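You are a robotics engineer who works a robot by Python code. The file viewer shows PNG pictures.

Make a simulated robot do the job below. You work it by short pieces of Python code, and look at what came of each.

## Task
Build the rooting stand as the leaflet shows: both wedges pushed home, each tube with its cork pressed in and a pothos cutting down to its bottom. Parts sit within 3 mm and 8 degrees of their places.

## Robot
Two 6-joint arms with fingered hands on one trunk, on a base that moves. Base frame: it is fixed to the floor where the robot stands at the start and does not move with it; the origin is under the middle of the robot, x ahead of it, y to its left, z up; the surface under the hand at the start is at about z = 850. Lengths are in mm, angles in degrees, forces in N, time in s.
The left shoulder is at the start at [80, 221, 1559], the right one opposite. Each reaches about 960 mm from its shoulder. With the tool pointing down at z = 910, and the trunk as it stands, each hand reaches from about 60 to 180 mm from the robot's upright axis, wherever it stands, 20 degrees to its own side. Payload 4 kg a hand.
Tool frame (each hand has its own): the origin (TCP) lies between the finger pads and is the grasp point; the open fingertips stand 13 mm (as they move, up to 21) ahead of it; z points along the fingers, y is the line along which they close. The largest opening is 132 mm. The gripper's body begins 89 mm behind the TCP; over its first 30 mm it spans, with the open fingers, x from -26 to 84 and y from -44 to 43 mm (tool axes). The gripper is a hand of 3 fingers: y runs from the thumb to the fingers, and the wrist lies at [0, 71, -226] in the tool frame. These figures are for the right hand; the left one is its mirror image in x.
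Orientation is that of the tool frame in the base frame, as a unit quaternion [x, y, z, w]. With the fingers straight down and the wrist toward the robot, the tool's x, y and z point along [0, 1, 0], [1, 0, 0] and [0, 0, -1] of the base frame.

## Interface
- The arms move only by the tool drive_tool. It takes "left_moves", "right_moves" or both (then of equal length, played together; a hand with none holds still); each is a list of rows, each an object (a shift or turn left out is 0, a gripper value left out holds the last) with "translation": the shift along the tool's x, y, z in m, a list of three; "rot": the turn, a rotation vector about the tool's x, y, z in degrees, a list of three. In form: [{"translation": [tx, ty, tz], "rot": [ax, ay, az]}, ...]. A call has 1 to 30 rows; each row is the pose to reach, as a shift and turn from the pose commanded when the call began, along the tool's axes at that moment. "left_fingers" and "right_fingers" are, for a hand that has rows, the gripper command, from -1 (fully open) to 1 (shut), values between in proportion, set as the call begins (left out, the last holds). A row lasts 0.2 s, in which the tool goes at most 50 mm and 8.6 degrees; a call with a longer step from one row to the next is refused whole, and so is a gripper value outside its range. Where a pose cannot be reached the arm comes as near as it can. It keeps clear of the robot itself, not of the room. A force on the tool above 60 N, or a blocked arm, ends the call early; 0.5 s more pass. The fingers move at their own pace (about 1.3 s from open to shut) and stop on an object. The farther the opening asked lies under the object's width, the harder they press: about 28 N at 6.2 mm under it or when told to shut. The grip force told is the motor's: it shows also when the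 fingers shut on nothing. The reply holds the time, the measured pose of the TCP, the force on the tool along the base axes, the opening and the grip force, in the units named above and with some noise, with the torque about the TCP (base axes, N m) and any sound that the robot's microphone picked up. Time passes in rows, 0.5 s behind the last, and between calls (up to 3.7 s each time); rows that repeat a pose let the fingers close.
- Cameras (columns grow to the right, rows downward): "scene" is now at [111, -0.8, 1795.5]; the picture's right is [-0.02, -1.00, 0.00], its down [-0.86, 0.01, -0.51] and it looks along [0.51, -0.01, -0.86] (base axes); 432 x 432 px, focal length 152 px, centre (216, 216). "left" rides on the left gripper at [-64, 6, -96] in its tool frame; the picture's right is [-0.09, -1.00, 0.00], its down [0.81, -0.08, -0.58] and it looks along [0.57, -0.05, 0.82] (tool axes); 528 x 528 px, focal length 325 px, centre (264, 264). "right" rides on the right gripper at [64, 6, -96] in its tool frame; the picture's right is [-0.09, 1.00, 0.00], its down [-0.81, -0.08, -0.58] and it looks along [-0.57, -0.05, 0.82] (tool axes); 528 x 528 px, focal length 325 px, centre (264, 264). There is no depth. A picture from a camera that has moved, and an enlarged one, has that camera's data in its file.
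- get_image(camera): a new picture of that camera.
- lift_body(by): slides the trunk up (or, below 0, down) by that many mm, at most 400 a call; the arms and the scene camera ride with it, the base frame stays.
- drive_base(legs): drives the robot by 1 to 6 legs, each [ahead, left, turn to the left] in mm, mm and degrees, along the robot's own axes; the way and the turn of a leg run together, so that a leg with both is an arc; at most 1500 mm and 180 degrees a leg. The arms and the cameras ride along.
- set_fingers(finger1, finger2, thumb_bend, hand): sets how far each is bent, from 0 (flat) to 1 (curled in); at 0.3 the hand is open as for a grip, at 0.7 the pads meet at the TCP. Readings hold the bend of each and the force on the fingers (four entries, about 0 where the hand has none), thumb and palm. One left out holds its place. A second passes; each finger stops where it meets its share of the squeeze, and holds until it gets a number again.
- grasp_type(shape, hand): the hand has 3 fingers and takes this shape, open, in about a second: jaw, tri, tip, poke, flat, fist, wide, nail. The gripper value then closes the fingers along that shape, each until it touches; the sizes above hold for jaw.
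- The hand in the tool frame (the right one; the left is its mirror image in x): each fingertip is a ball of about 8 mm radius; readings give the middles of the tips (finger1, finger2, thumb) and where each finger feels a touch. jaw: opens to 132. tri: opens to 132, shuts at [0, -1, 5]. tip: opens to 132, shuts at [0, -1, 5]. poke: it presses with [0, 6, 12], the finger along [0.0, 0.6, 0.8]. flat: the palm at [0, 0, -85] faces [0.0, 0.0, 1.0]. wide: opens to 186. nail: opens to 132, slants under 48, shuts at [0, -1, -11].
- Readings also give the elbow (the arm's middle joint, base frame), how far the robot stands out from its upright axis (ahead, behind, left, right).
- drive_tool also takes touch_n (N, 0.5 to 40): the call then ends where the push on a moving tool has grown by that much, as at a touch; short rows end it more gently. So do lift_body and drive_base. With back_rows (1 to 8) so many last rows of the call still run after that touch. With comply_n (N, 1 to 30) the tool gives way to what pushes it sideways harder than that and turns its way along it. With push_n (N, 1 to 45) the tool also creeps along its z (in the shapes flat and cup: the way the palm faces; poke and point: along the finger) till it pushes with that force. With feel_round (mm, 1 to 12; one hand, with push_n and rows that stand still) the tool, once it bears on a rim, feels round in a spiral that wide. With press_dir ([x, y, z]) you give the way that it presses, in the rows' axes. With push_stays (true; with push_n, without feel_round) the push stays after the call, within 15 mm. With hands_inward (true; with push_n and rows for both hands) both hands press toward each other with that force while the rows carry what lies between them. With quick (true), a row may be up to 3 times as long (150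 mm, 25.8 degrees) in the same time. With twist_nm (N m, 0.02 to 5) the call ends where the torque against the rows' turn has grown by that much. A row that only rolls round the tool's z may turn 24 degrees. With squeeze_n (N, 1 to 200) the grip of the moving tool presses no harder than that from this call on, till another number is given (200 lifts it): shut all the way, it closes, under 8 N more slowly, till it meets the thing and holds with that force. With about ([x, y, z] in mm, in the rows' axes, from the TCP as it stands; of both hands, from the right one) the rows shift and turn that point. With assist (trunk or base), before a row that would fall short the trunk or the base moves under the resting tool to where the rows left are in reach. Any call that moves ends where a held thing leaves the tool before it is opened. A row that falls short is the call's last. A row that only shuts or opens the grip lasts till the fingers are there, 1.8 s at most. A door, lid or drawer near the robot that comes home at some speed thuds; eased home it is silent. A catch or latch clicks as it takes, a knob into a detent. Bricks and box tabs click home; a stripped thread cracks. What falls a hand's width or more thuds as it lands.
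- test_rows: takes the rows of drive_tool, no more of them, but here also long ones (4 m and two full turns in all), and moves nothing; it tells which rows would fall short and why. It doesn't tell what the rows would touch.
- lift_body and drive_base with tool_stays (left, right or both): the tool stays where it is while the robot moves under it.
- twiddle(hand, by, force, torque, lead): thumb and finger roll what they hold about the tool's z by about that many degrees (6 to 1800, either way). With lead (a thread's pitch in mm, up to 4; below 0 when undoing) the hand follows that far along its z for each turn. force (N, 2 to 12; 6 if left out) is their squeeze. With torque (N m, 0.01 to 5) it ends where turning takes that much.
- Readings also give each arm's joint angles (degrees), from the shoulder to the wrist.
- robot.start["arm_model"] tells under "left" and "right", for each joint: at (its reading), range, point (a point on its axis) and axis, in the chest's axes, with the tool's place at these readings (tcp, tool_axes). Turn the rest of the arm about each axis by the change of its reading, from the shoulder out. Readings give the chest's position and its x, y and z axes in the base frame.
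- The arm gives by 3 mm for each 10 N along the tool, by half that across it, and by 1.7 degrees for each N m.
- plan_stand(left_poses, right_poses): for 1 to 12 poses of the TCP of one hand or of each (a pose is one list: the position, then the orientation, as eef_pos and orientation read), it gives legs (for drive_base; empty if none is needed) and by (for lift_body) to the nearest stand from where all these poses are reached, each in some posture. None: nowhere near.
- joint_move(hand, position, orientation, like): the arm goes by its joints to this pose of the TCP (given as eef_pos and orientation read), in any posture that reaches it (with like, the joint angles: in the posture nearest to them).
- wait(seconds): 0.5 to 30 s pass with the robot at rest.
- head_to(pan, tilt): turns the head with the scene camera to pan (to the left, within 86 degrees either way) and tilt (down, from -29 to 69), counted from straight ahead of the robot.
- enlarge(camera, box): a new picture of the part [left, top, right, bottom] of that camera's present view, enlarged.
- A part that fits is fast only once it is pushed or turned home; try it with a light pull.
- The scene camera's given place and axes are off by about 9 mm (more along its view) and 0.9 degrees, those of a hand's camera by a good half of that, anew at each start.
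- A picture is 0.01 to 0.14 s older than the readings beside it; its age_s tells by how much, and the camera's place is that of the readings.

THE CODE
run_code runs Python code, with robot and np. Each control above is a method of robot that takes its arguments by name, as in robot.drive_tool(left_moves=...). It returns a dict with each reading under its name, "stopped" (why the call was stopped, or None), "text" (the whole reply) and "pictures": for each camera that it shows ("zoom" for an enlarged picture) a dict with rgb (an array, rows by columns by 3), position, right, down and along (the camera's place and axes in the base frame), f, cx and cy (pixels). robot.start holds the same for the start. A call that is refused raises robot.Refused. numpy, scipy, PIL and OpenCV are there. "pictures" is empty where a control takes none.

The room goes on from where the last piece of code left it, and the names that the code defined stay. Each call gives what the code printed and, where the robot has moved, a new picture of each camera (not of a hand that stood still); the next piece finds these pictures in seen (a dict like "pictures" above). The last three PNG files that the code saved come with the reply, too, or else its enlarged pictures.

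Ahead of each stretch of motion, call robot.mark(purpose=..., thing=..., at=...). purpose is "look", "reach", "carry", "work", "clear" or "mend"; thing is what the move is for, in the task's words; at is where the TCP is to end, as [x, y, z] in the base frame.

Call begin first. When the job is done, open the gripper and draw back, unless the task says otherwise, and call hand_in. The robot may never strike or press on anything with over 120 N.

Request:
begin()

```text
The code runs in /workdir/runs/start0.
time: 0.0
left_eef_pos: [729.0, 221.0, 1028.2]
left_orientation: [0.685, 0.685, 0.175, 0.174]
left_wrist_force: [-0.6, 0.2, 0.5]
left_moment: [0.0, -0.01, -0.01]
left_finger_gap: 131.9
left_gripper_force: 0.2
left_shape: jaw
left_bend: [0.3, 0.3, 0.3]
left_finger forces: [0.0, 0.1, 0.1, 0.1, 0.0, 0.0]
left_fingertips: [[-12.1, 74.4, 5.6], [12.6, 73.9, 4.8], [0.3, -74.5, 4.5]]
left_joint angles: [0.0, 36.6, 0.0, 56.7, 0.0, -104.5, 0.0]
left_elbow: [335.6, 221.8, 1281.1]
right_eef_pos: [634.1, -154.9, 985.8]
right_orientation: [0.707, 0.707, 0.0, -0.001]
right_wrist_force: [0.0, -0.9, -0.3]
right_moment: [-0.03, -0.02, -0.01]
right_finger_gap: 131.9
right_gripper_force: 0.3
right_shape: jaw
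right_bend: [0.3, 0.3, 0.3]
right_finger forces: [0.0, 0.0, 0.0, 0.0, 0.1, 0.0]
right_fingertips: [[12.0, 73.8, 4.8], [-12.1, 74.4, 4.9], [-0.1, -74.4, 4.7]]
right_joint angles: [-6.1, 47.0, 0.0, 29.5, 4.4, -116.1, 6.6]
right_elbow: [381.2, -190.2, 1329.9]
trunk travel left (down, up): [-812.0, 28.0]
robot x, y, heading: [-2.0, 3.2, -0.0]
stands out: [807.0, 290.0, 293.0, 299.0]
chest position: [5.7, 0.7, 1559.1]
chest axes: [[1.0, 0.0, -0.0038], [0.0, 1.0, -0.0002], [0.0038, 0.0002, 1.0]]
head pan, tilt: [-0.9, 59.1]
at 0 s; pictures: scene, right, left
```

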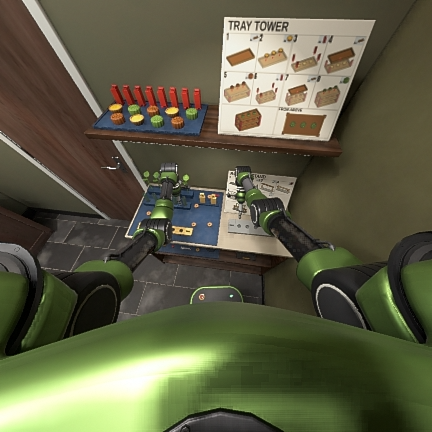

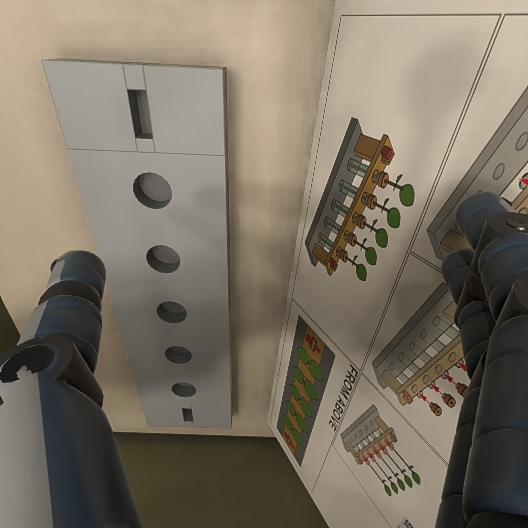

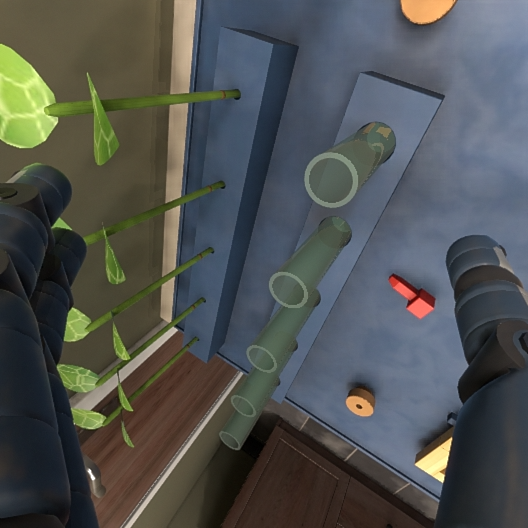

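```python
from PIL import Image
import os
def sv(p,name):
    Image.fromarray(p['rgb']).save(name)
def cam(p): return {k:(np.round(v,4) if k!='rgb' else v.shape) for k,v in p.items()}
print(robot.start.keys())
print(cam(robot.start['pictures']['scene']))
r=robot.enlarge(camera='scene',box=[125,150,305,270]); print(r['text']); sv(r['pictures']['zoom'],'a.png'); print(cam(r['pictures']['zoom']))
r=robot.enlarge(camera='scene',box=[130,165,230,255]); sv(r['pictures']['zoom'],'b.png')
r=robot.enlarge(camera='scene',box=[215,165,305,255]); sv(r['pictures']['zoom'],'c.png')
print(robot.start['arm_model'])
```

```text
dict_keys(['stopped', 'text', 'time', 'left_eef_pos', 'left_orientation', 'left_wrist_force', 'left_moment', 'left_finger_gap', 'left_gripper_force', 'left_shape', 'left_bend', 'left_finger forces', 'left_fingertips', 'left_joint angles', 'left_elbow', 'right_eef_pos', 'right_orientation', 'right_wrist_force', 'right_moment', 'right_finger_gap', 'right_gripper_force', 'right_shape', 'right_bend', 'right_finger forces', 'right_fingertips', 'right_joint angles', 'right_elbow', 'trunk travel left (down, up)', 'robot x, y, heading', 'stands out', 'chest position', 'chest axes', 'head pan, tilt', 'pictures', 'arm_model'])
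{'position': array([ 1.1100e+02, -8.0000e-01,  1.7955e+03]), 'right': array([-1.620e-02, -9.999e-01,  3.000e-04]), 'down': array([-0.8602,  0.0138, -0.5098]), 'along': array([ 0.5097, -0.0085, -0.8603]), 'f': np.float64(151.5), 'cx': np.float64(216.0), 'cy': np.float64(216.0), 'age_s': np.float64(0.04), 'rgb': (432, 432, 3)}
2.40 times; it has an f, cx and cy of its own
{'position': array([ 1.1100e+02, -8.0000e-01,  1.7955e+03]), 'right': array([-1.620e-02, -9.999e-01,  3.000e-04]), 'down': array([-0.8602,  0.0138, -0.5098]), 'along': array([ 0.5097, -0.0085, -0.8603]), 'f': np.float64(363.6), 'cx': np.float64(218.4), 'cy': np.float64(230.4), 'age_s': np.float64(0.04), 'rgb': (432, 432, 3)}
{'left': {'at': [0.0, 36.63, 0.0, 56.71, 0.0, -104.55, 0.01], 'range': [[-107.0, 107.0], [-66.0, 124.0], [0.0, 0.0], [2.0, 147.0], [-164.0, 164.0], [-115.0, 115.0], [-172.0, 172.0]], 'point': [[73.7, 220.5, 104.1], [74.1, 220.5, 0.5], [141.6, 220.5, -89.6], [329.4, 220.6, -276.9], [441.0, 220.6, -307.9], [673.1, 220.6, -293.5], [659.7, 220.6, -362.2]], 'axis': [[-0.0038, -0.0002, 1.0], [0.0, -1.0, -0.0002], [0.0, 0.0, 0.0], [0.0, -1.0, -0.0002], [-0.9981, 0.0001, -0.0621], [0.0, -1.0, -0.0003], [0.1906, -0.0003, 0.9817]], 'slides': [False, False, False, False, False, False, False], 'tcp': [720.7, 220.6, -525.1], 'tool_axes': [[-0.0002, 1.0, 0.0003], [0.8745, 0.0, 0.485], [0.485, 0.0003, -0.8745]]}, 'right': {'at': [-6.12, 46.95, 0.0, 29.47, 4.36, -116.06, 6.62], 'range': [[-107.0, 107.0], [-66.0, 124.0], [0.0, 0.0], [2.0, 147.0], [-164.0, 164.0], [-115.0, 115.0], [-172.0, 172.0]], 'point': [[73.7, -221.1, 104.0], [74.1, -221.1, 0.4], [156.2, -212.3, -76.1], [373.2, -189.1, -226.7], [470.4, -178.7, -288.9], [695.4, -154.6, -342.7], [650.7, -154.6, -396.6]], 'axis': [[0.0038, 0.0002, -1.0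], [0.1066, -0.9943, 0.0002], [0.0, 0.0, 0.0], [0.1066, -0.9943, 0.0002], [0.9674, 0.1037, -0.2311], [0.0889, -0.9933, -0.0738], [-0.6381, 0.0001, -0.77]], 'slides': [False, False, False, False, False, False, False], 'tcp': [626.0, -154.5, -568.7], 'tool_axes': [[-0.0001, 1.0, 0.0002], [1.0, 0.0001, 0.0061], [0.0061, 0.0002, -1.0]]}}
at 0 s; pictures: a.png, b.png, c.png
```

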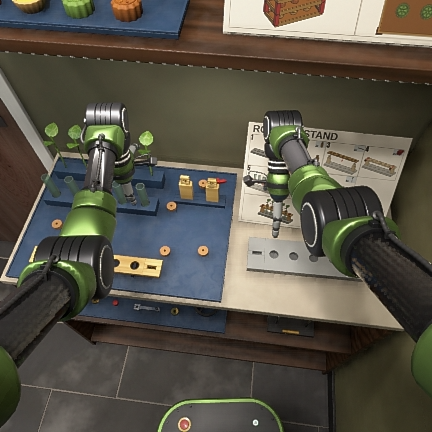

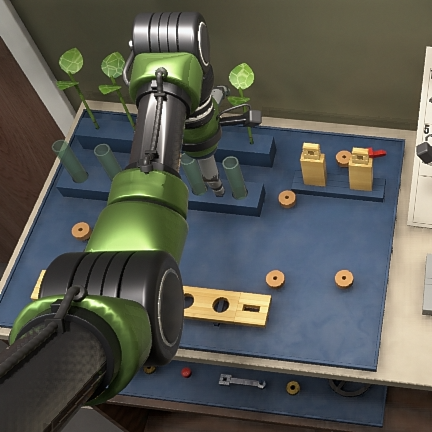

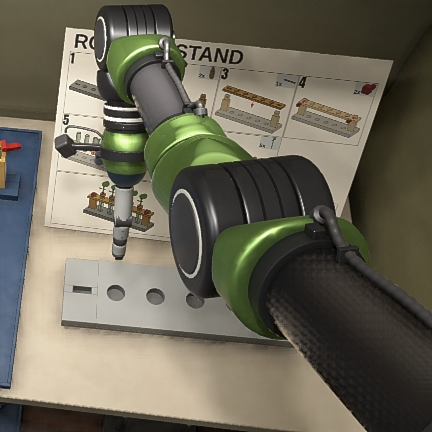

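```python
def zoom(camn,box,name,up=2):
    r=robot.enlarge(camera=camn,box=box); p=r['pictures']['zoom']
    im=Image.fromarray(p['rgb']); 
    if up!=1: im=im.resize((im.width*up,im.height*up),Image.LANCZOS)
    im.save(name); return p
z1=zoom('scene',[225,165,297,237],'a.png')
z2=zoom('right',[264,100,528,364],'b.png')
z3=zoom('right',[264,264,528,528],'c.png')
```

```text
at 0 s; pictures: a.png, b.png, c.png
```

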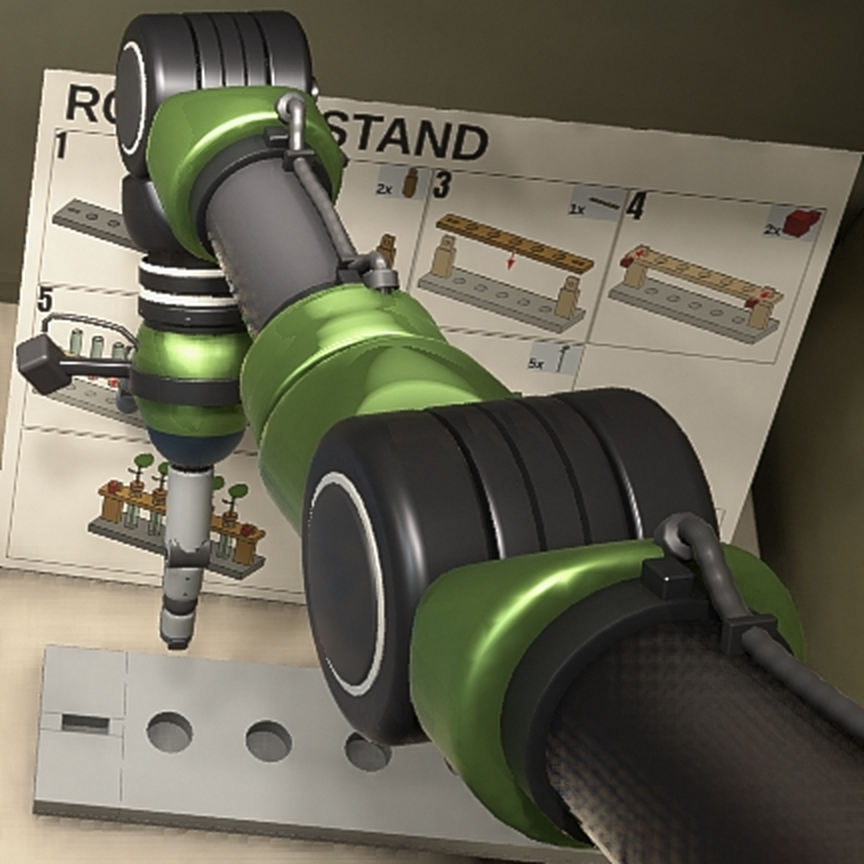

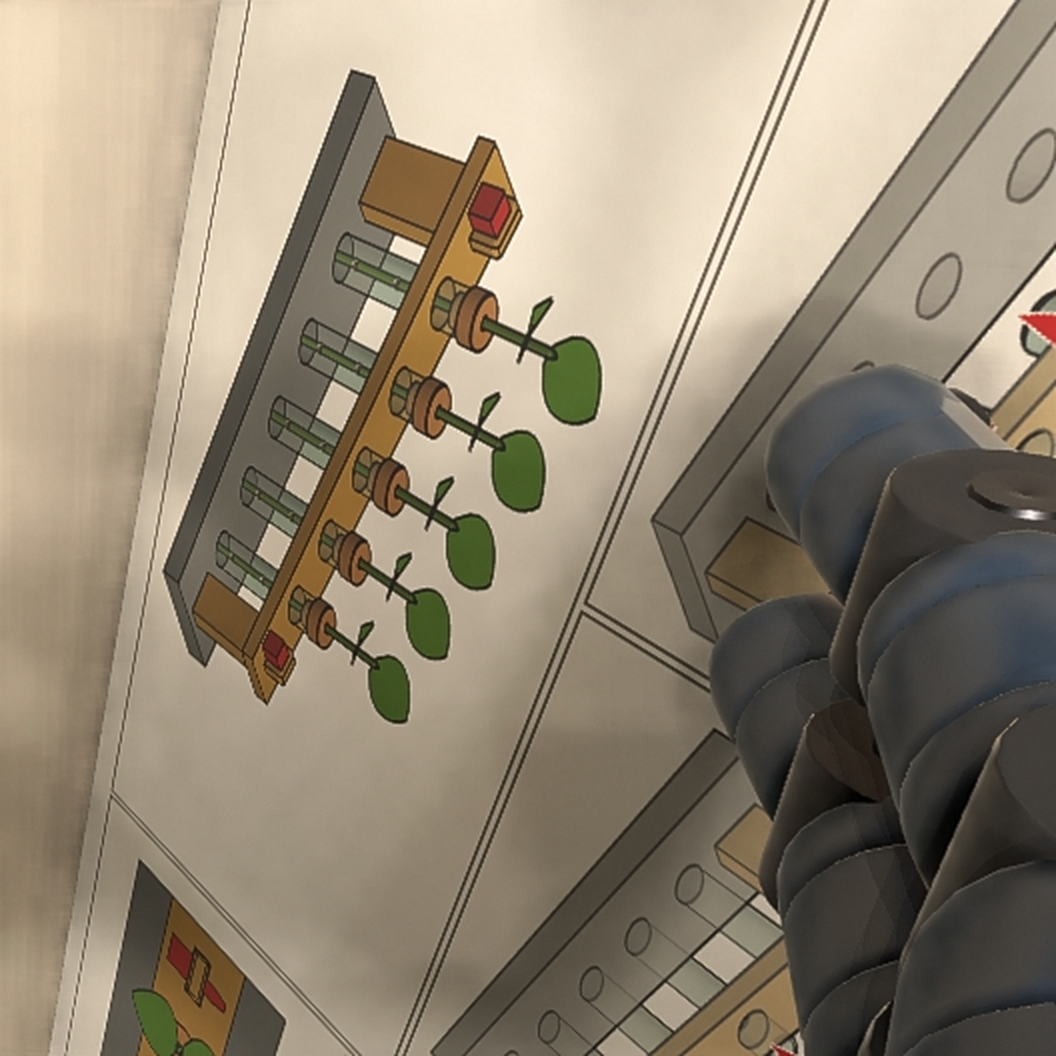

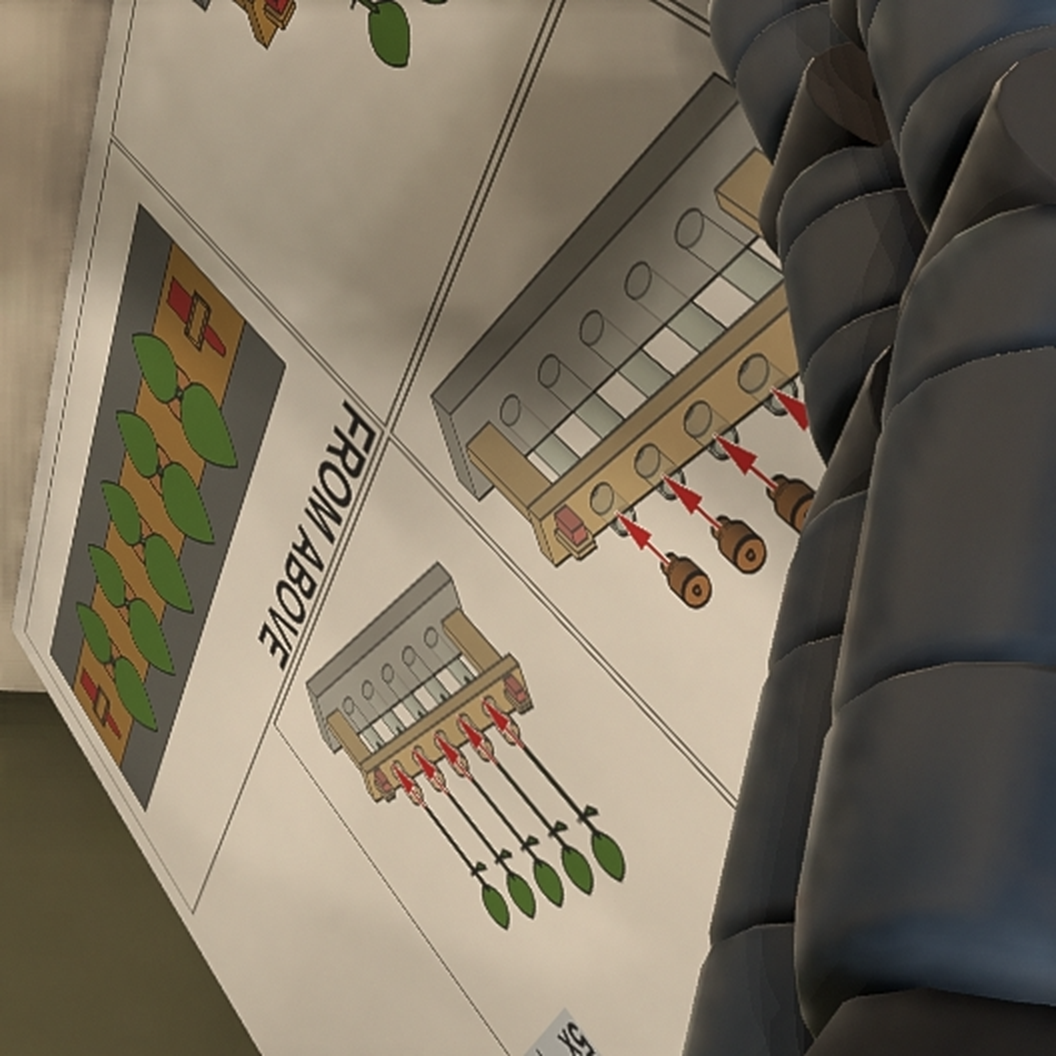

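```python
z1=zoom('scene',[180,180,235,235],'a.png')
z2=zoom('scene',[135,165,195,225],'b.png')
z3=zoom('scene',[130,205,200,250],'c.png')
```

```text
at 0 s; pictures: a.png, b.png, c.png
```

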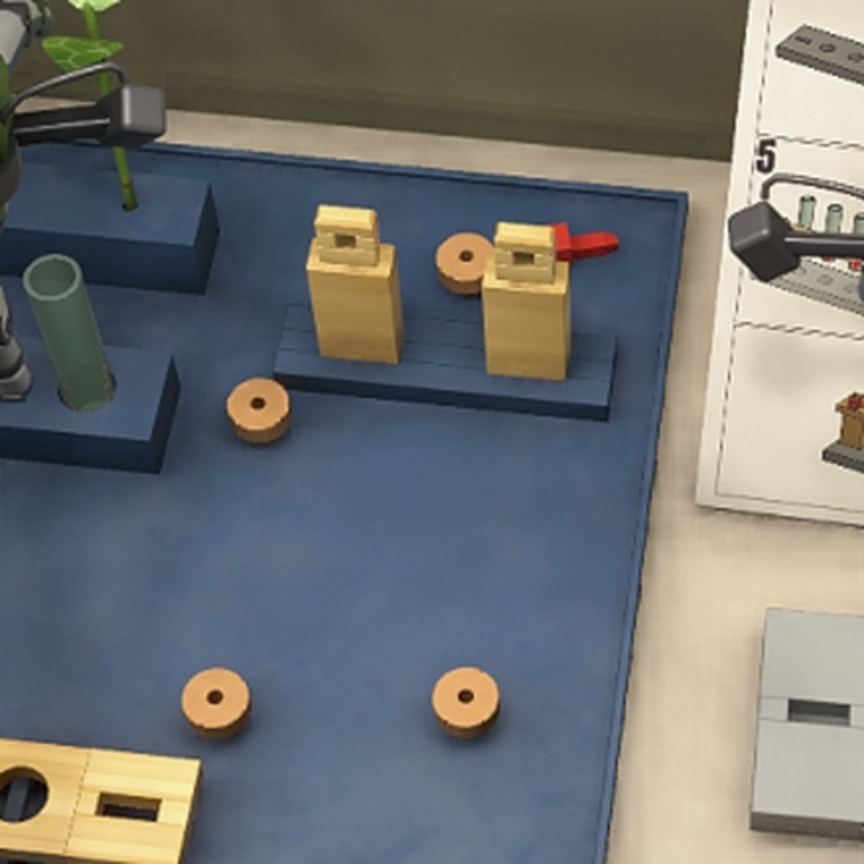

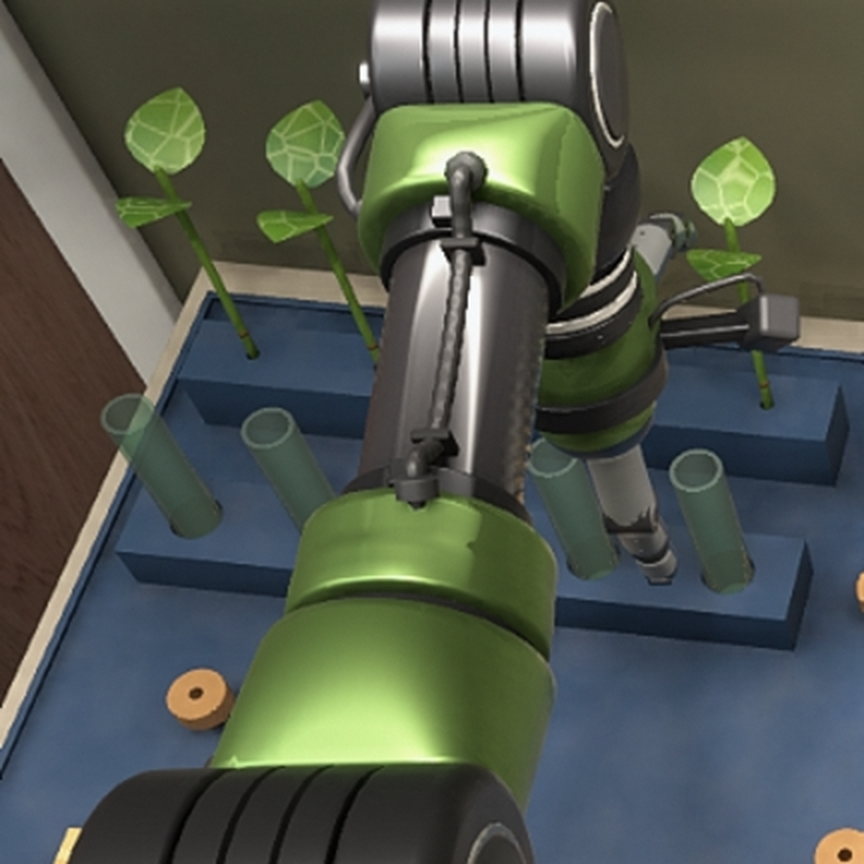

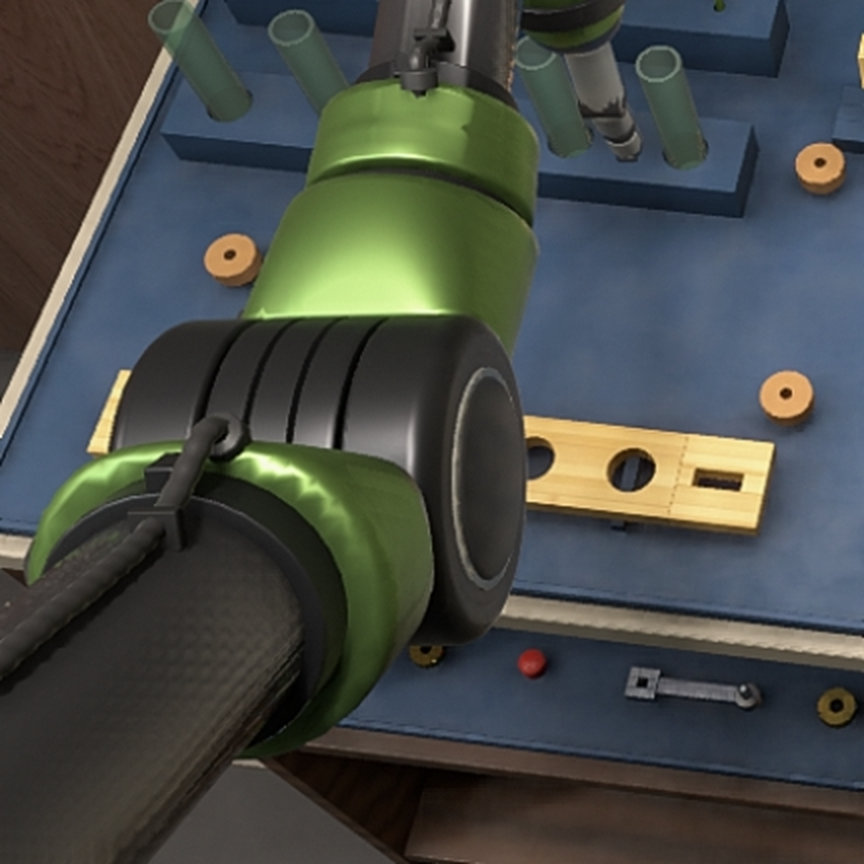

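```python
z4=zoom('scene',[258,174,298,200],'a.png')
z5=zoom('left',[330,250,480,490],'b.png')
z6=zoom('left',[264,0,528,264],'c.png')
```

```text
at 0 s; pictures: a.png, b.png, c.png
```

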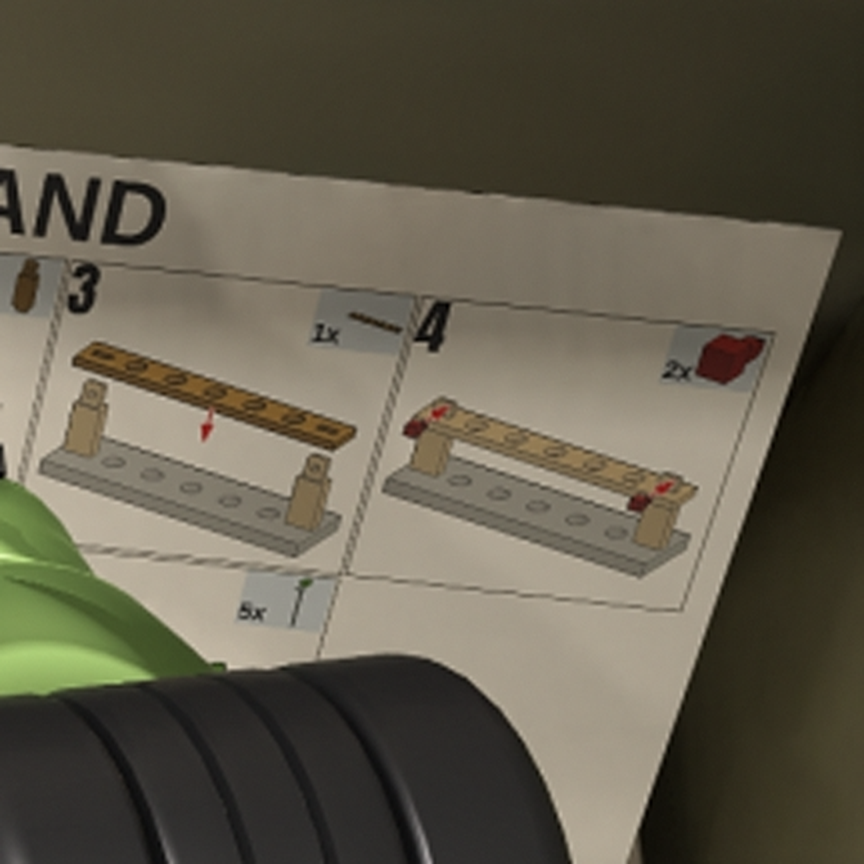

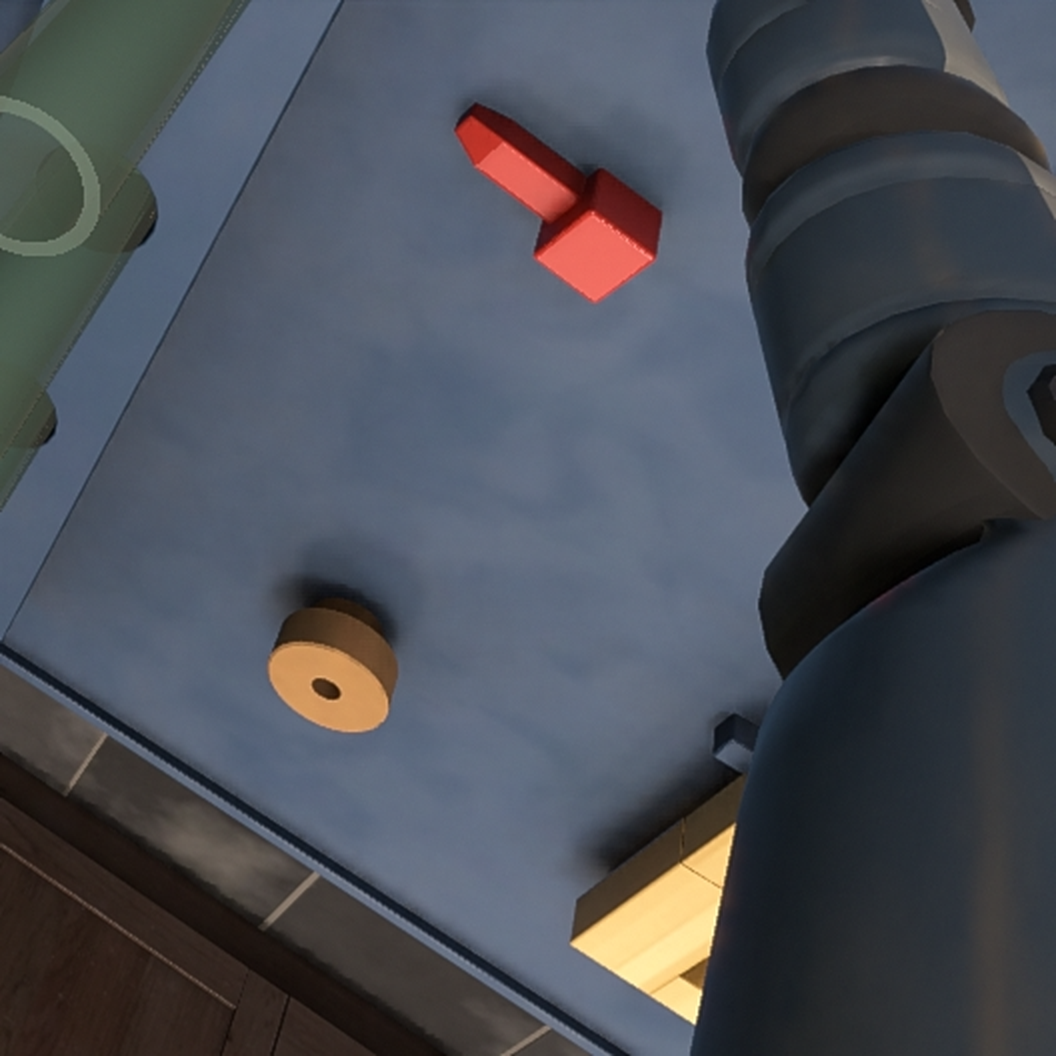

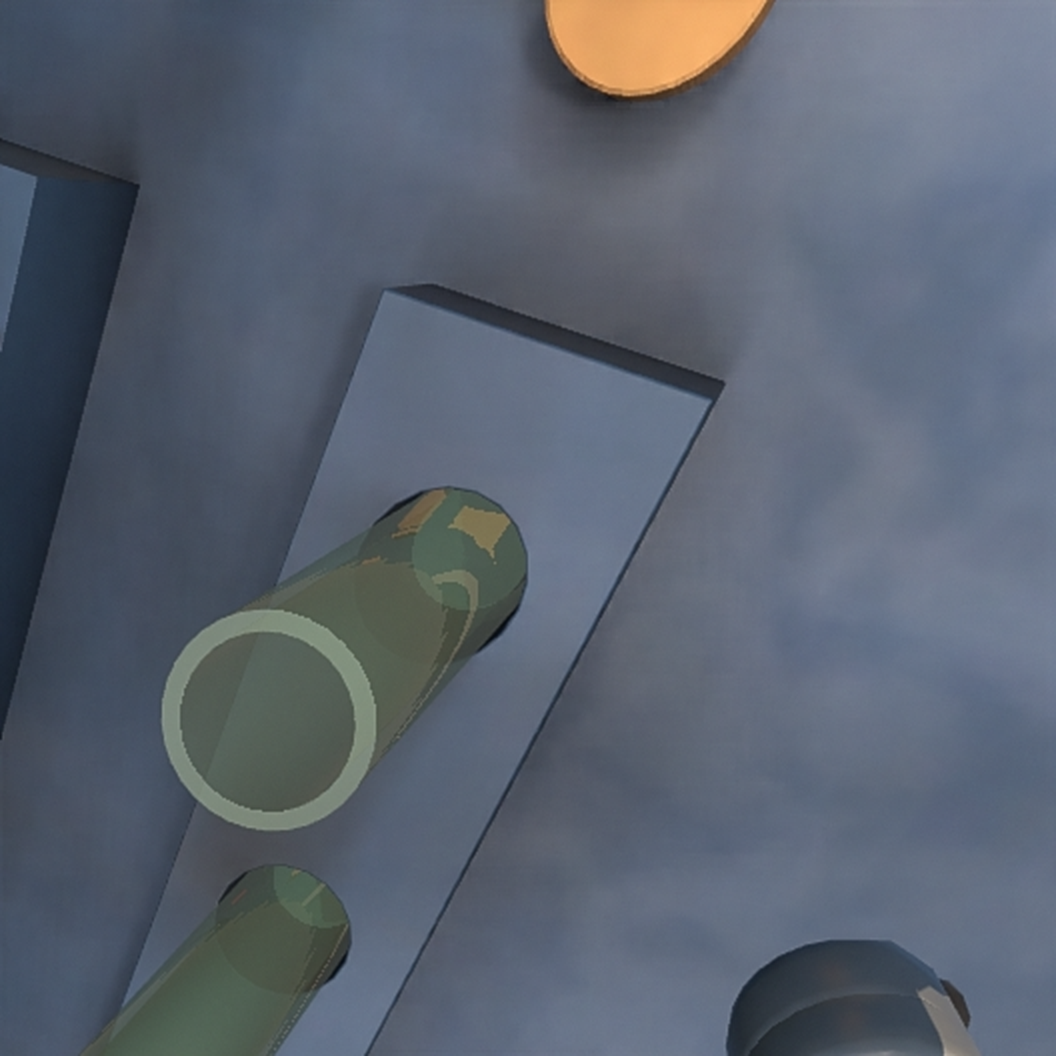

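```python
from scipy.spatial.transform import Rotation as Rot
import cv2
np.set_printoptions(precision=2,suppress=True,linewidth=160)
def ray(p,u,v):
    d=np.array(p['along'])+np.array(p['right'])*(u-p['cx'])/p['f']+np.array(p['down'])*(v-p['cy'])/p['f']
    return np.array(p['position'],float),d/np.linalg.norm(d)
def onz(p,u,v,z):
    o,d=ray(p,u,v); return o+d*(z-o[2])/d[2]
def proj(p,X):
    X=np.atleast_2d(np.array(X,float))-np.array(p['position'])
    z=X@np.array(p['along'])
    return np.stack([p['cx']+p['f']*(X@np.array(p['right']))/z,p['cy']+p['f']*(X@np.array(p['down']))/z],1).squeeze()
def tri(obs):
    A=np.zeros((3,3));b=np.zeros(3);R=[]
    for p,u,v in obs:
        o,d=ray(p,u,v);M=np.eye(3)-np.outer(d,d);A+=M;b+=M@o;R.append((o,M))
    X=np.linalg.solve(A,b)
    return X,[round(float(np.linalg.norm(M@(X-o))),2) for o,M in R]
def scaled(p,k):
    q=dict(p); q['f']=p['f']*k; q['cx']=p['cx']*k; q['cy']=p['cy']*k; return q
S0=robot.start['pictures']['scene'];R0=robot.start['pictures']['right'];L0=robot.start['pictures']['left']
print(cam(R0));print(cam(L0))
zr1=zoom('right',[30,40,250,260],'a.png')
zr2=zoom('right',[110,280,270,440],'b.png')
print(cam(zr1),cam(zr2))
zs=zoom('scene',[222,212,282,242],'c.png')
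print(cam(zs))
```

```text
{'position': array([ 640.8,  -91.6, 1081.1]), 'right': array([ 1.  , -0.09, -0.  ]), 'down': array([-0.07, -0.81,  0.58]), 'along': array([-0.05, -0.57, -0.82]), 'f': np.float64(324.8), 'cx': np.float64(264.0), 'cy': np.float64(264.0), 'age_s': np.float64(0.019), 'rgb': (528, 528, 3)}
{'position': array([ 686.6,  158.5, 1115.6]), 'right': array([-0.87, -0.09, -0.48]), 'down': array([-0.34,  0.81,  0.47]), 'along': array([ 0.35,  0.57, -0.74]), 'f': np.float64(324.8), 'cx': np.float64(264.0), 'cy': np.float64(264.0), 'age_s': np.float64(0.036), 'rgb': (528, 528, 3)}
{'position': array([ 640.8,  -91.6, 1081.1]), 'right': array([ 1.  , -0.09, -0.  ]), 'down': array([-0.07, -0.81,  0.58]), 'along': array([-0.05, -0.57, -0.82]), 'f': np.float64(779.5), 'cx': np.float64(561.6), 'cy': np.float64(537.6), 'age_s': np.float64(0.019), 'rgb': (528, 528, 3)} {'position': array([ 640.8,  -91.6, 1081.1]), 'right': array([ 1.  , -0.09, -0.  ]), 'down': array([-0.07, -0.81,  0.58]), 'along': array([-0.05, -0.57, -0.82]), 'f': np.float64(1071.8), 'cx': np.float64(508.2), 'cy': np.float64(-52.8), 'age_s': np.float64(0.019), 'rgb': (528, 528, 3)}
{'position': array([ 111. ,   -0.8, 1795.5]), 'right': array([-0.02, -1.  ,  0.  ]), 'down': array([-0.86,  0.01, -0.51]), 'along': array([ 0.51, -0.01, -0.86]), 'f': np.float64(1090.8), 'cx': np.float64(-43.2), 'cy': np.float64(136.8), 'age_s': np.float64(0.04), 'rgb': (432, 432, 3)}
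at 0 s; pictures: a.png, b.png, c.png
```

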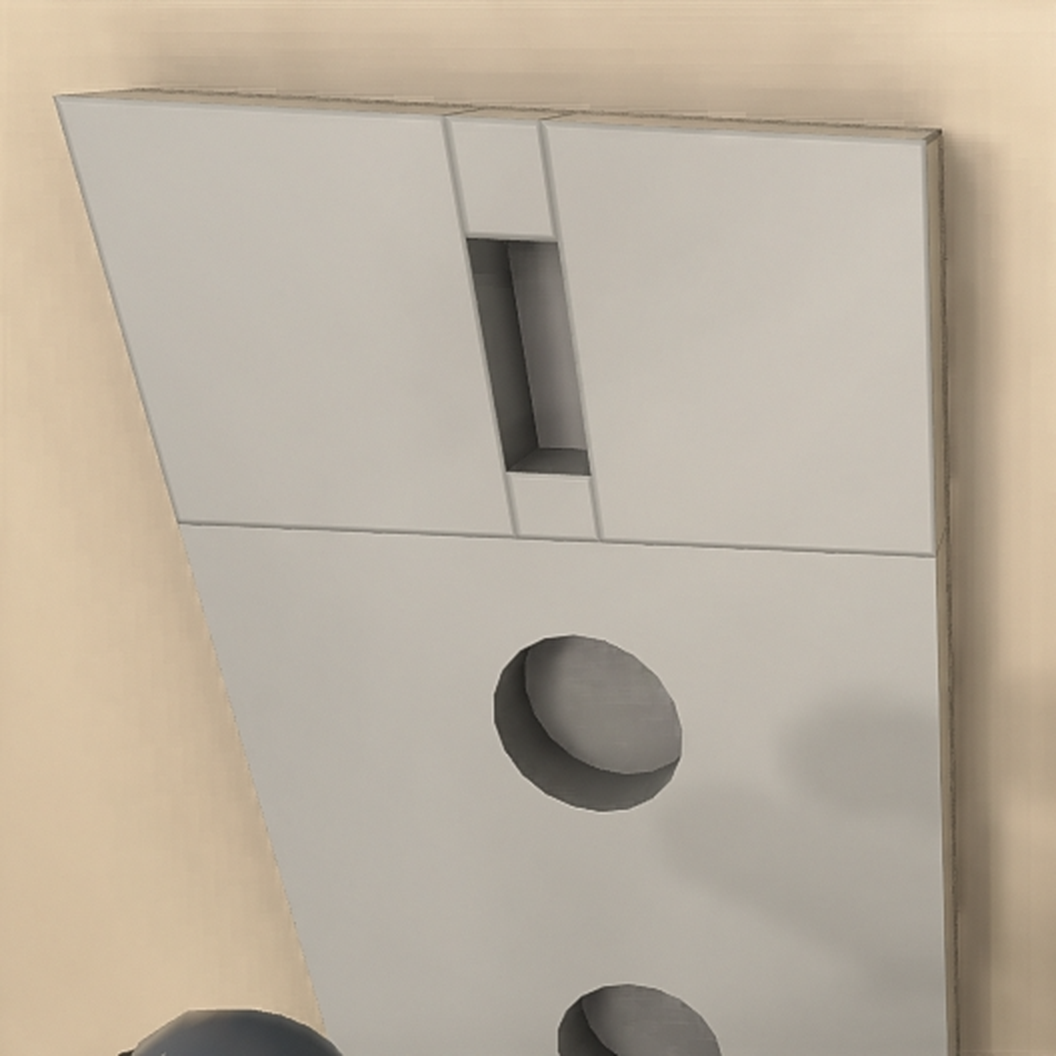

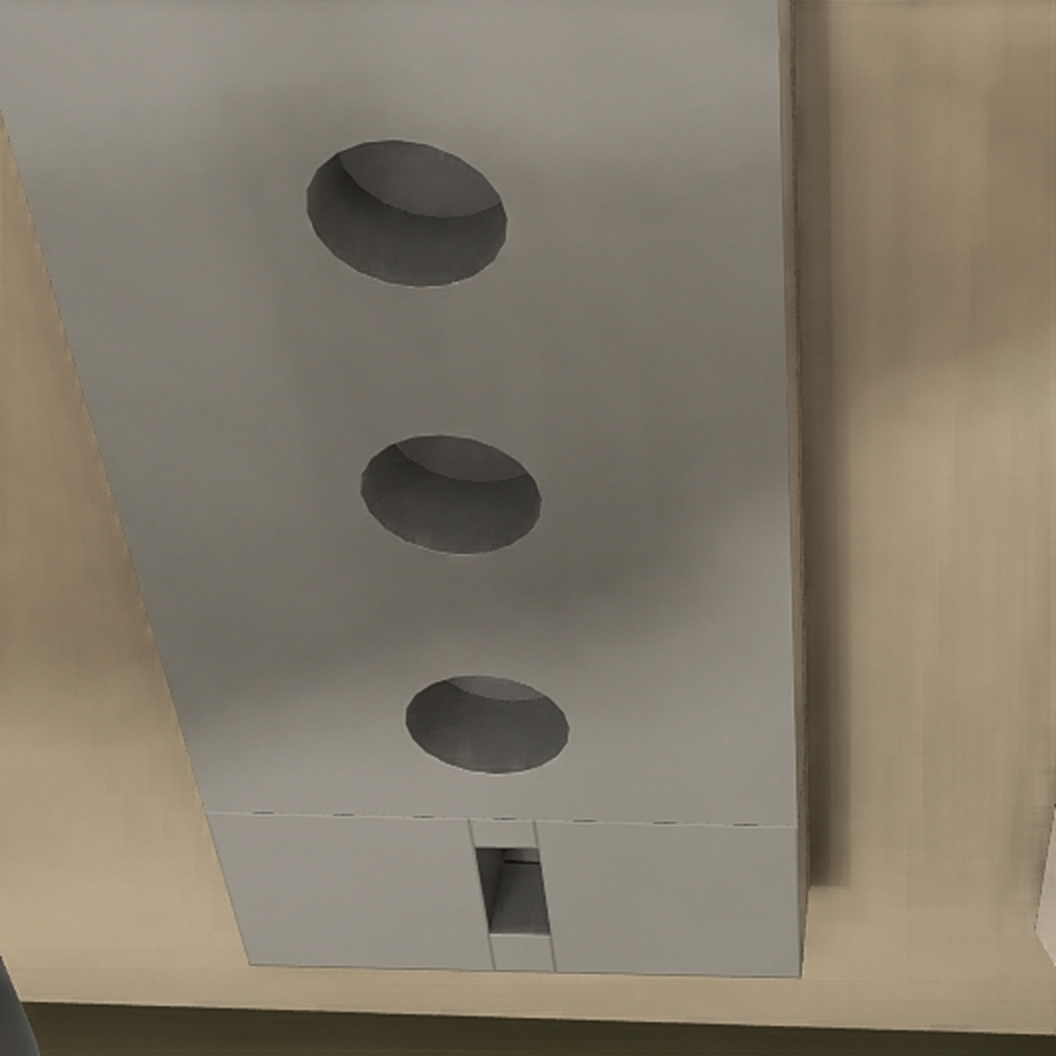

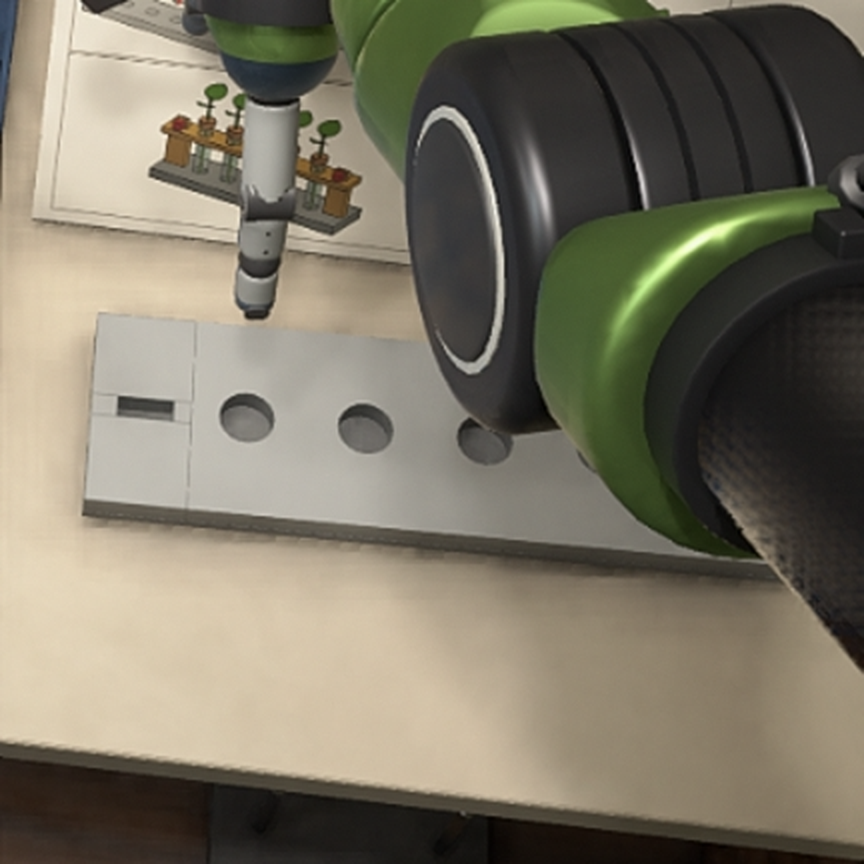

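```python
a=scaled(zr1,2);b=scaled(zr2,2);s=scaled(zs,2)
for nm,(ua,va),(us,vs) in [('near-left',(55,96),(84,499)),('far-left',(927,141),(98,313)),('hole1',(588,723),(247,417)),('slot',(529,357),(146,407)),('seamN',(179,522),(188,509)),('seamF',(935,555),(196,322))]:
    print(nm,tri([(a,ua,va),(s,us,vs)]))
for z in (864,868,872):
  print(z)
  for nm,p,u,v in [('nl',a,55,96),('fl',a,927,141),('nr',b,249,965),('fr',b,801,977),('s1a',a,467,238),('s1b',a,557,242),('s1c',a,591,475),('s1d',a,506,471),('h1',a,588,723),('h1l',a,494,708),('h1r',a,682,737),('h3',b,407,213),('h4',b,451,494),('h5',b,487,724),('s2a',b,475,847),('s2b',b,539,849),('s2c',b,551,935),('s2d',b,490,934)]:
    print(nm,onz(p,u,v,z),end='; ')
  print()
```

```text
near-left (array([527.95, -88.49, 887.79]), [3.01, 3.01])
far-left (array([619.74, -99.91, 897.76]), [3.32, 3.32])
hole1 (array([ 565.77, -162.57,  893.57]), [0.09, 0.09])
slot (array([ 571.74, -118.06,  893.89]), [1.77, 1.77])
seamN (array([ 522.09, -133.52,  888.91]), [1.19, 1.19])
seamF (array([ 613.74, -143.16,  899.02]), [0.81, 0.81])
864
nl [513.66 -91.48 864.  ]; fl [ 615.58 -105.37  864.  ]; nr [ 457.55 -480.07  864.  ]; fr [ 562.13 -493.68  864.  ]; s1a [ 557.23 -110.41  864.  ]; s1b [ 568.19 -111.85  864.  ]; s1c [ 564.43 -139.38  864.  ]; s1d [ 553.23 -137.84  864.  ]; h1 [ 553.92 -173.65  864.  ]; h1l [ 540.9  -170.15  864.  ]; h1r [ 567.14 -177.05  864.  ]; h3 [ 537.61 -289.95  864.  ]; h4 [ 529.32 -348.7   864.  ]; h5 [ 520.97 -407.89  864.  ]; s2a [ 510.13 -444.39  864.  ]; s2b [ 521.5  -446.04  864.  ]; s2c [ 517.44 -474.66  864.  ]; s2d [ 506.07 -473.3   864.  ]; 
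868
nl [516.   -91.48 868.  ]; fl [ 616.04 -105.12  868.  ]; nr [ 460.93 -472.91  868.  ]; fr [ 563.58 -486.27  868.  ]; s1a [ 558.77 -110.06  868.  ]; s1b [ 569.53 -111.47  868.  ]; s1c [ 565.83 -138.5   868.  ]; s1d [ 554.85 -136.99  868.  ]; h1 [ 555.53 -172.14  868.  ]; h1l [ 542.74 -168.7   868.  ]; h1r [ 568.5  -175.47  868.  ]; h3 [ 539.51 -286.29  868.  ]; h4 [ 531.37 -343.96  868.  ]; h5 [ 523.18 -402.06  868.  ]; s2a [ 512.54 -437.89  868.  ]; s2b [ 523.7  -439.51  868.  ]; s2c [ 519.71 -467.6   868.  ]; s2d [ 508.55 -466.27  868.  ]; 
872
nl [518.34 -91.48 872.  ]; fl [ 616.51 -104.86  872.  ]; nr [ 464.31 -465.75  872.  ]; fr [ 565.03 -478.86  872.  ]; s1a [ 560.31 -109.71  872.  ]; s1b [ 570.87 -111.1   872.  ]; s1c [ 567.24 -137.62  872.  ]; s1d [ 556.46 -136.14  872.  ]; h1 [ 557.13 -170.63  872.  ]; h1l [ 544.58 -167.25  872.  ]; h1r [ 569.86 -173.9   872.  ]; h3 [ 541.41 -282.64  872.  ]; h4 [ 533.43 -339.22  872.  ]; h5 [ 525.39 -396.23  872.  ]; s2a [ 514.95 -431.39  872.  ]; s2b [ 525.9  -432.98  872.  ]; s2c [ 521.98 -460.54  872.  ]; s2d [ 511.03 -459.23  872.  ];
at 0 s; pictures: none, as the robot has not moved
```

```python
from scipy.optimize import least_squares
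AM=robot.start['arm_model']
def fk_chest(h,q,allp=False):
    m=AM[h]; R=np.eye(3); t=np.zeros(3); pts=[]
    for i in range(7):
        ax=np.array(m['axis'][i]); p=np.array(m['point'][i])
        pts.append(R@p+t)
        if i==2: continue
        Ri=Rot.from_rotvec(ax/np.linalg.norm(ax)*np.radians(q[i]-m['at'][i])).as_matrix()
        t=t+R@(p-Ri@p); R=R@Ri
    P=R@np.array(m['tcp'])+t; O=R@np.array(m['tool_axes']).T
    return (P,O,pts) if allp else (P,O)
IDX=[0,1,3,4,5,6]
def ik(h,P,O,chest=(5.7,0.7,1559.1),head=0,seeds=None,allsol=False):
    Rz=Rot.from_euler('z',head,degrees=True).as_matrix()
    Pc=Rz.T@(np.array(P)-np.array(chest)); Oc=Rz.T@O
    rg=np.array(AM[h]['range'])[IDX]
    def full(x):
        q=np.zeros(7); q[IDX]=x; return q
    def f(x):
        p,o=fk_chest(h,full(x)); return np.r_[p-Pc,300*Rot.from_matrix(o@Oc.T).as_rotvec()]
    if seeds is None: seeds=[[0,40,50,a,b,c] for a,b in((0,-70),(90,-60),(-90,-60),(120,60),(-120,60)) for c in (-110,0,110)]
    sol=[]
    for s in seeds:
        r=least_squares(f,np.clip(s,rg[:,0]+.1,rg[:,1]-.1),bounds=(rg[:,0],rg[:,1]),max_nfev=40)
        if r.cost<0.5 and not any(np.abs(r.x-x).max()<2 for x in sol): sol.append(r.x)
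    return sol
def ori(yaw,pitch=0,roll=0):
    # tool down, yaw about base z from the reference pose; pitch about tool x, roll about tool y
    R0_=np.array([[0,1,0],[1,0,0],[0,0,-1.]]).T
    return Rot.from_euler('z',yaw,degrees=True).as_matrix()@R0_@Rot.from_euler('x',pitch,degrees=True).as_matrix()@Rot.from_euler('y',roll,degrees=True).as_matrix()
for h in('left','right'):
    P,O,pts=fk_chest(h,AM[h]['at'],True); print(h,P,[O.T@(p-P) for p in pts[4:]], O.T@np.array(AM[h]['axis'][6]))
s1=scaled(z1,2);s2=scaled(z2,2)
print(cam(z1))
```

```text
left [ 720.7  220.6 -525.1] [array([   0.12, -139.26, -325.6 ]), array([   0.08,   70.7 , -225.62]), array([   0.06,   25.66, -172.04])] [-0.    0.64 -0.77]
right [ 626.  -154.5 -568.7] [array([ -24.13, -153.9 , -280.75]), array([  -0.06,   70.78, -225.58]), array([  -0.07,   25.75, -171.95])] [ 0.   -0.64  0.77]
{'position': array([ 111. ,   -0.8, 1795.5]), 'right': array([-0.02, -1.  ,  0.  ]), 'down': array([-0.86,  0.01, -0.51]), 'along': array([ 0.51, -0.01, -0.86]), 'f': np.float64(1189.9), 'cx': np.float64(282.8), 'cy': np.float64(282.8), 'age_s': np.float64(0.04), 'rgb': (432, 432, 3)}
at 0 s; pictures: none, as the robot has not moved
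```

```python
s1=scaled(z1,2);s2=scaled(z2,2);s3=scaled(z3,2)
for nm,p,u,v,z in [('post1 foot',s1,358,360,868),('post2 foot',s1,526,377,868),('corkA',s1,258,404,875),('corkB',s1,466,257,875),('corkC',s1,215,697,875),('corkD',s1,466,697,875),('wedge1',s1,585,243,858),
 ('corkE',s2,196,693,875),('tube5 foot',s2,727,572,880),('tube1 foot',s2,195,517,880),('cut5',s2,767,404,890),('cut1',s2,252,355,890),
 ('plate r far',s3,775,443,870),('plate r near',s3,757,528,870),('plate l far',s3,120,371,870),('plate l near',s3,88,447,870),
 ('tray far right',s1,688,195,853),('tray far left',s2,210,292,853),('table far left',s2,215,262,850),('table front',s3,864,650,850),('table front',s3,0,560,850),
 ('leaflet foot',s1,697,505,850),('table front r',scaled(zs,2),864,840,850),('table front m',scaled(zs,2),0,745,850)]:
    print(nm,onz(p,u,v,z))
z7=zoom('scene',[60,60,380,380],'a.png')
z8=zoom('scene',[150,225,330,325],'b.png')
```

```text
post1 foot [776.19  87.3  868.  ]
post2 foot [765.01   7.17 868.  ]
corkA [746.66 132.76 875.  ]
corkB [831.82  35.78 875.  ]
corkC [592.33 143.8  875.  ]
corkD [590.57  34.54 875.  ]
wedge1 [852.97 -22.75 858.  ]
corkE [687.94 470.95 875.  ]
tube5 foot [753.31 212.78 880.  ]
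tube1 foot [792.44 491.48 880.  ]
cut5 [854.39 198.61 890.  ]
cut1 [892.51 478.13 890.  ]
plate r far [564.27 148.77 870.  ]
plate r near [513.96 155.28 870.  ]
plate l far [614.99 518.85 870.  ]
plate l near [567.88 525.03 870.  ]
tray far right [886.86 -75.72 853.  ]
tray far left [971.57 530.86 853.  ]
table far left [997.24 534.41 850.  ]
table front [452.11  97.57 850.  ]
table front [510.51 567.15 850.  ]
leaflet foot [703.22 -72.28 850.  ]
table front r [ 377.08 -420.45  850.  ]
table front m [425.88 -44.76 850.  ]
at 0 s; pictures: a.png, b.png
```

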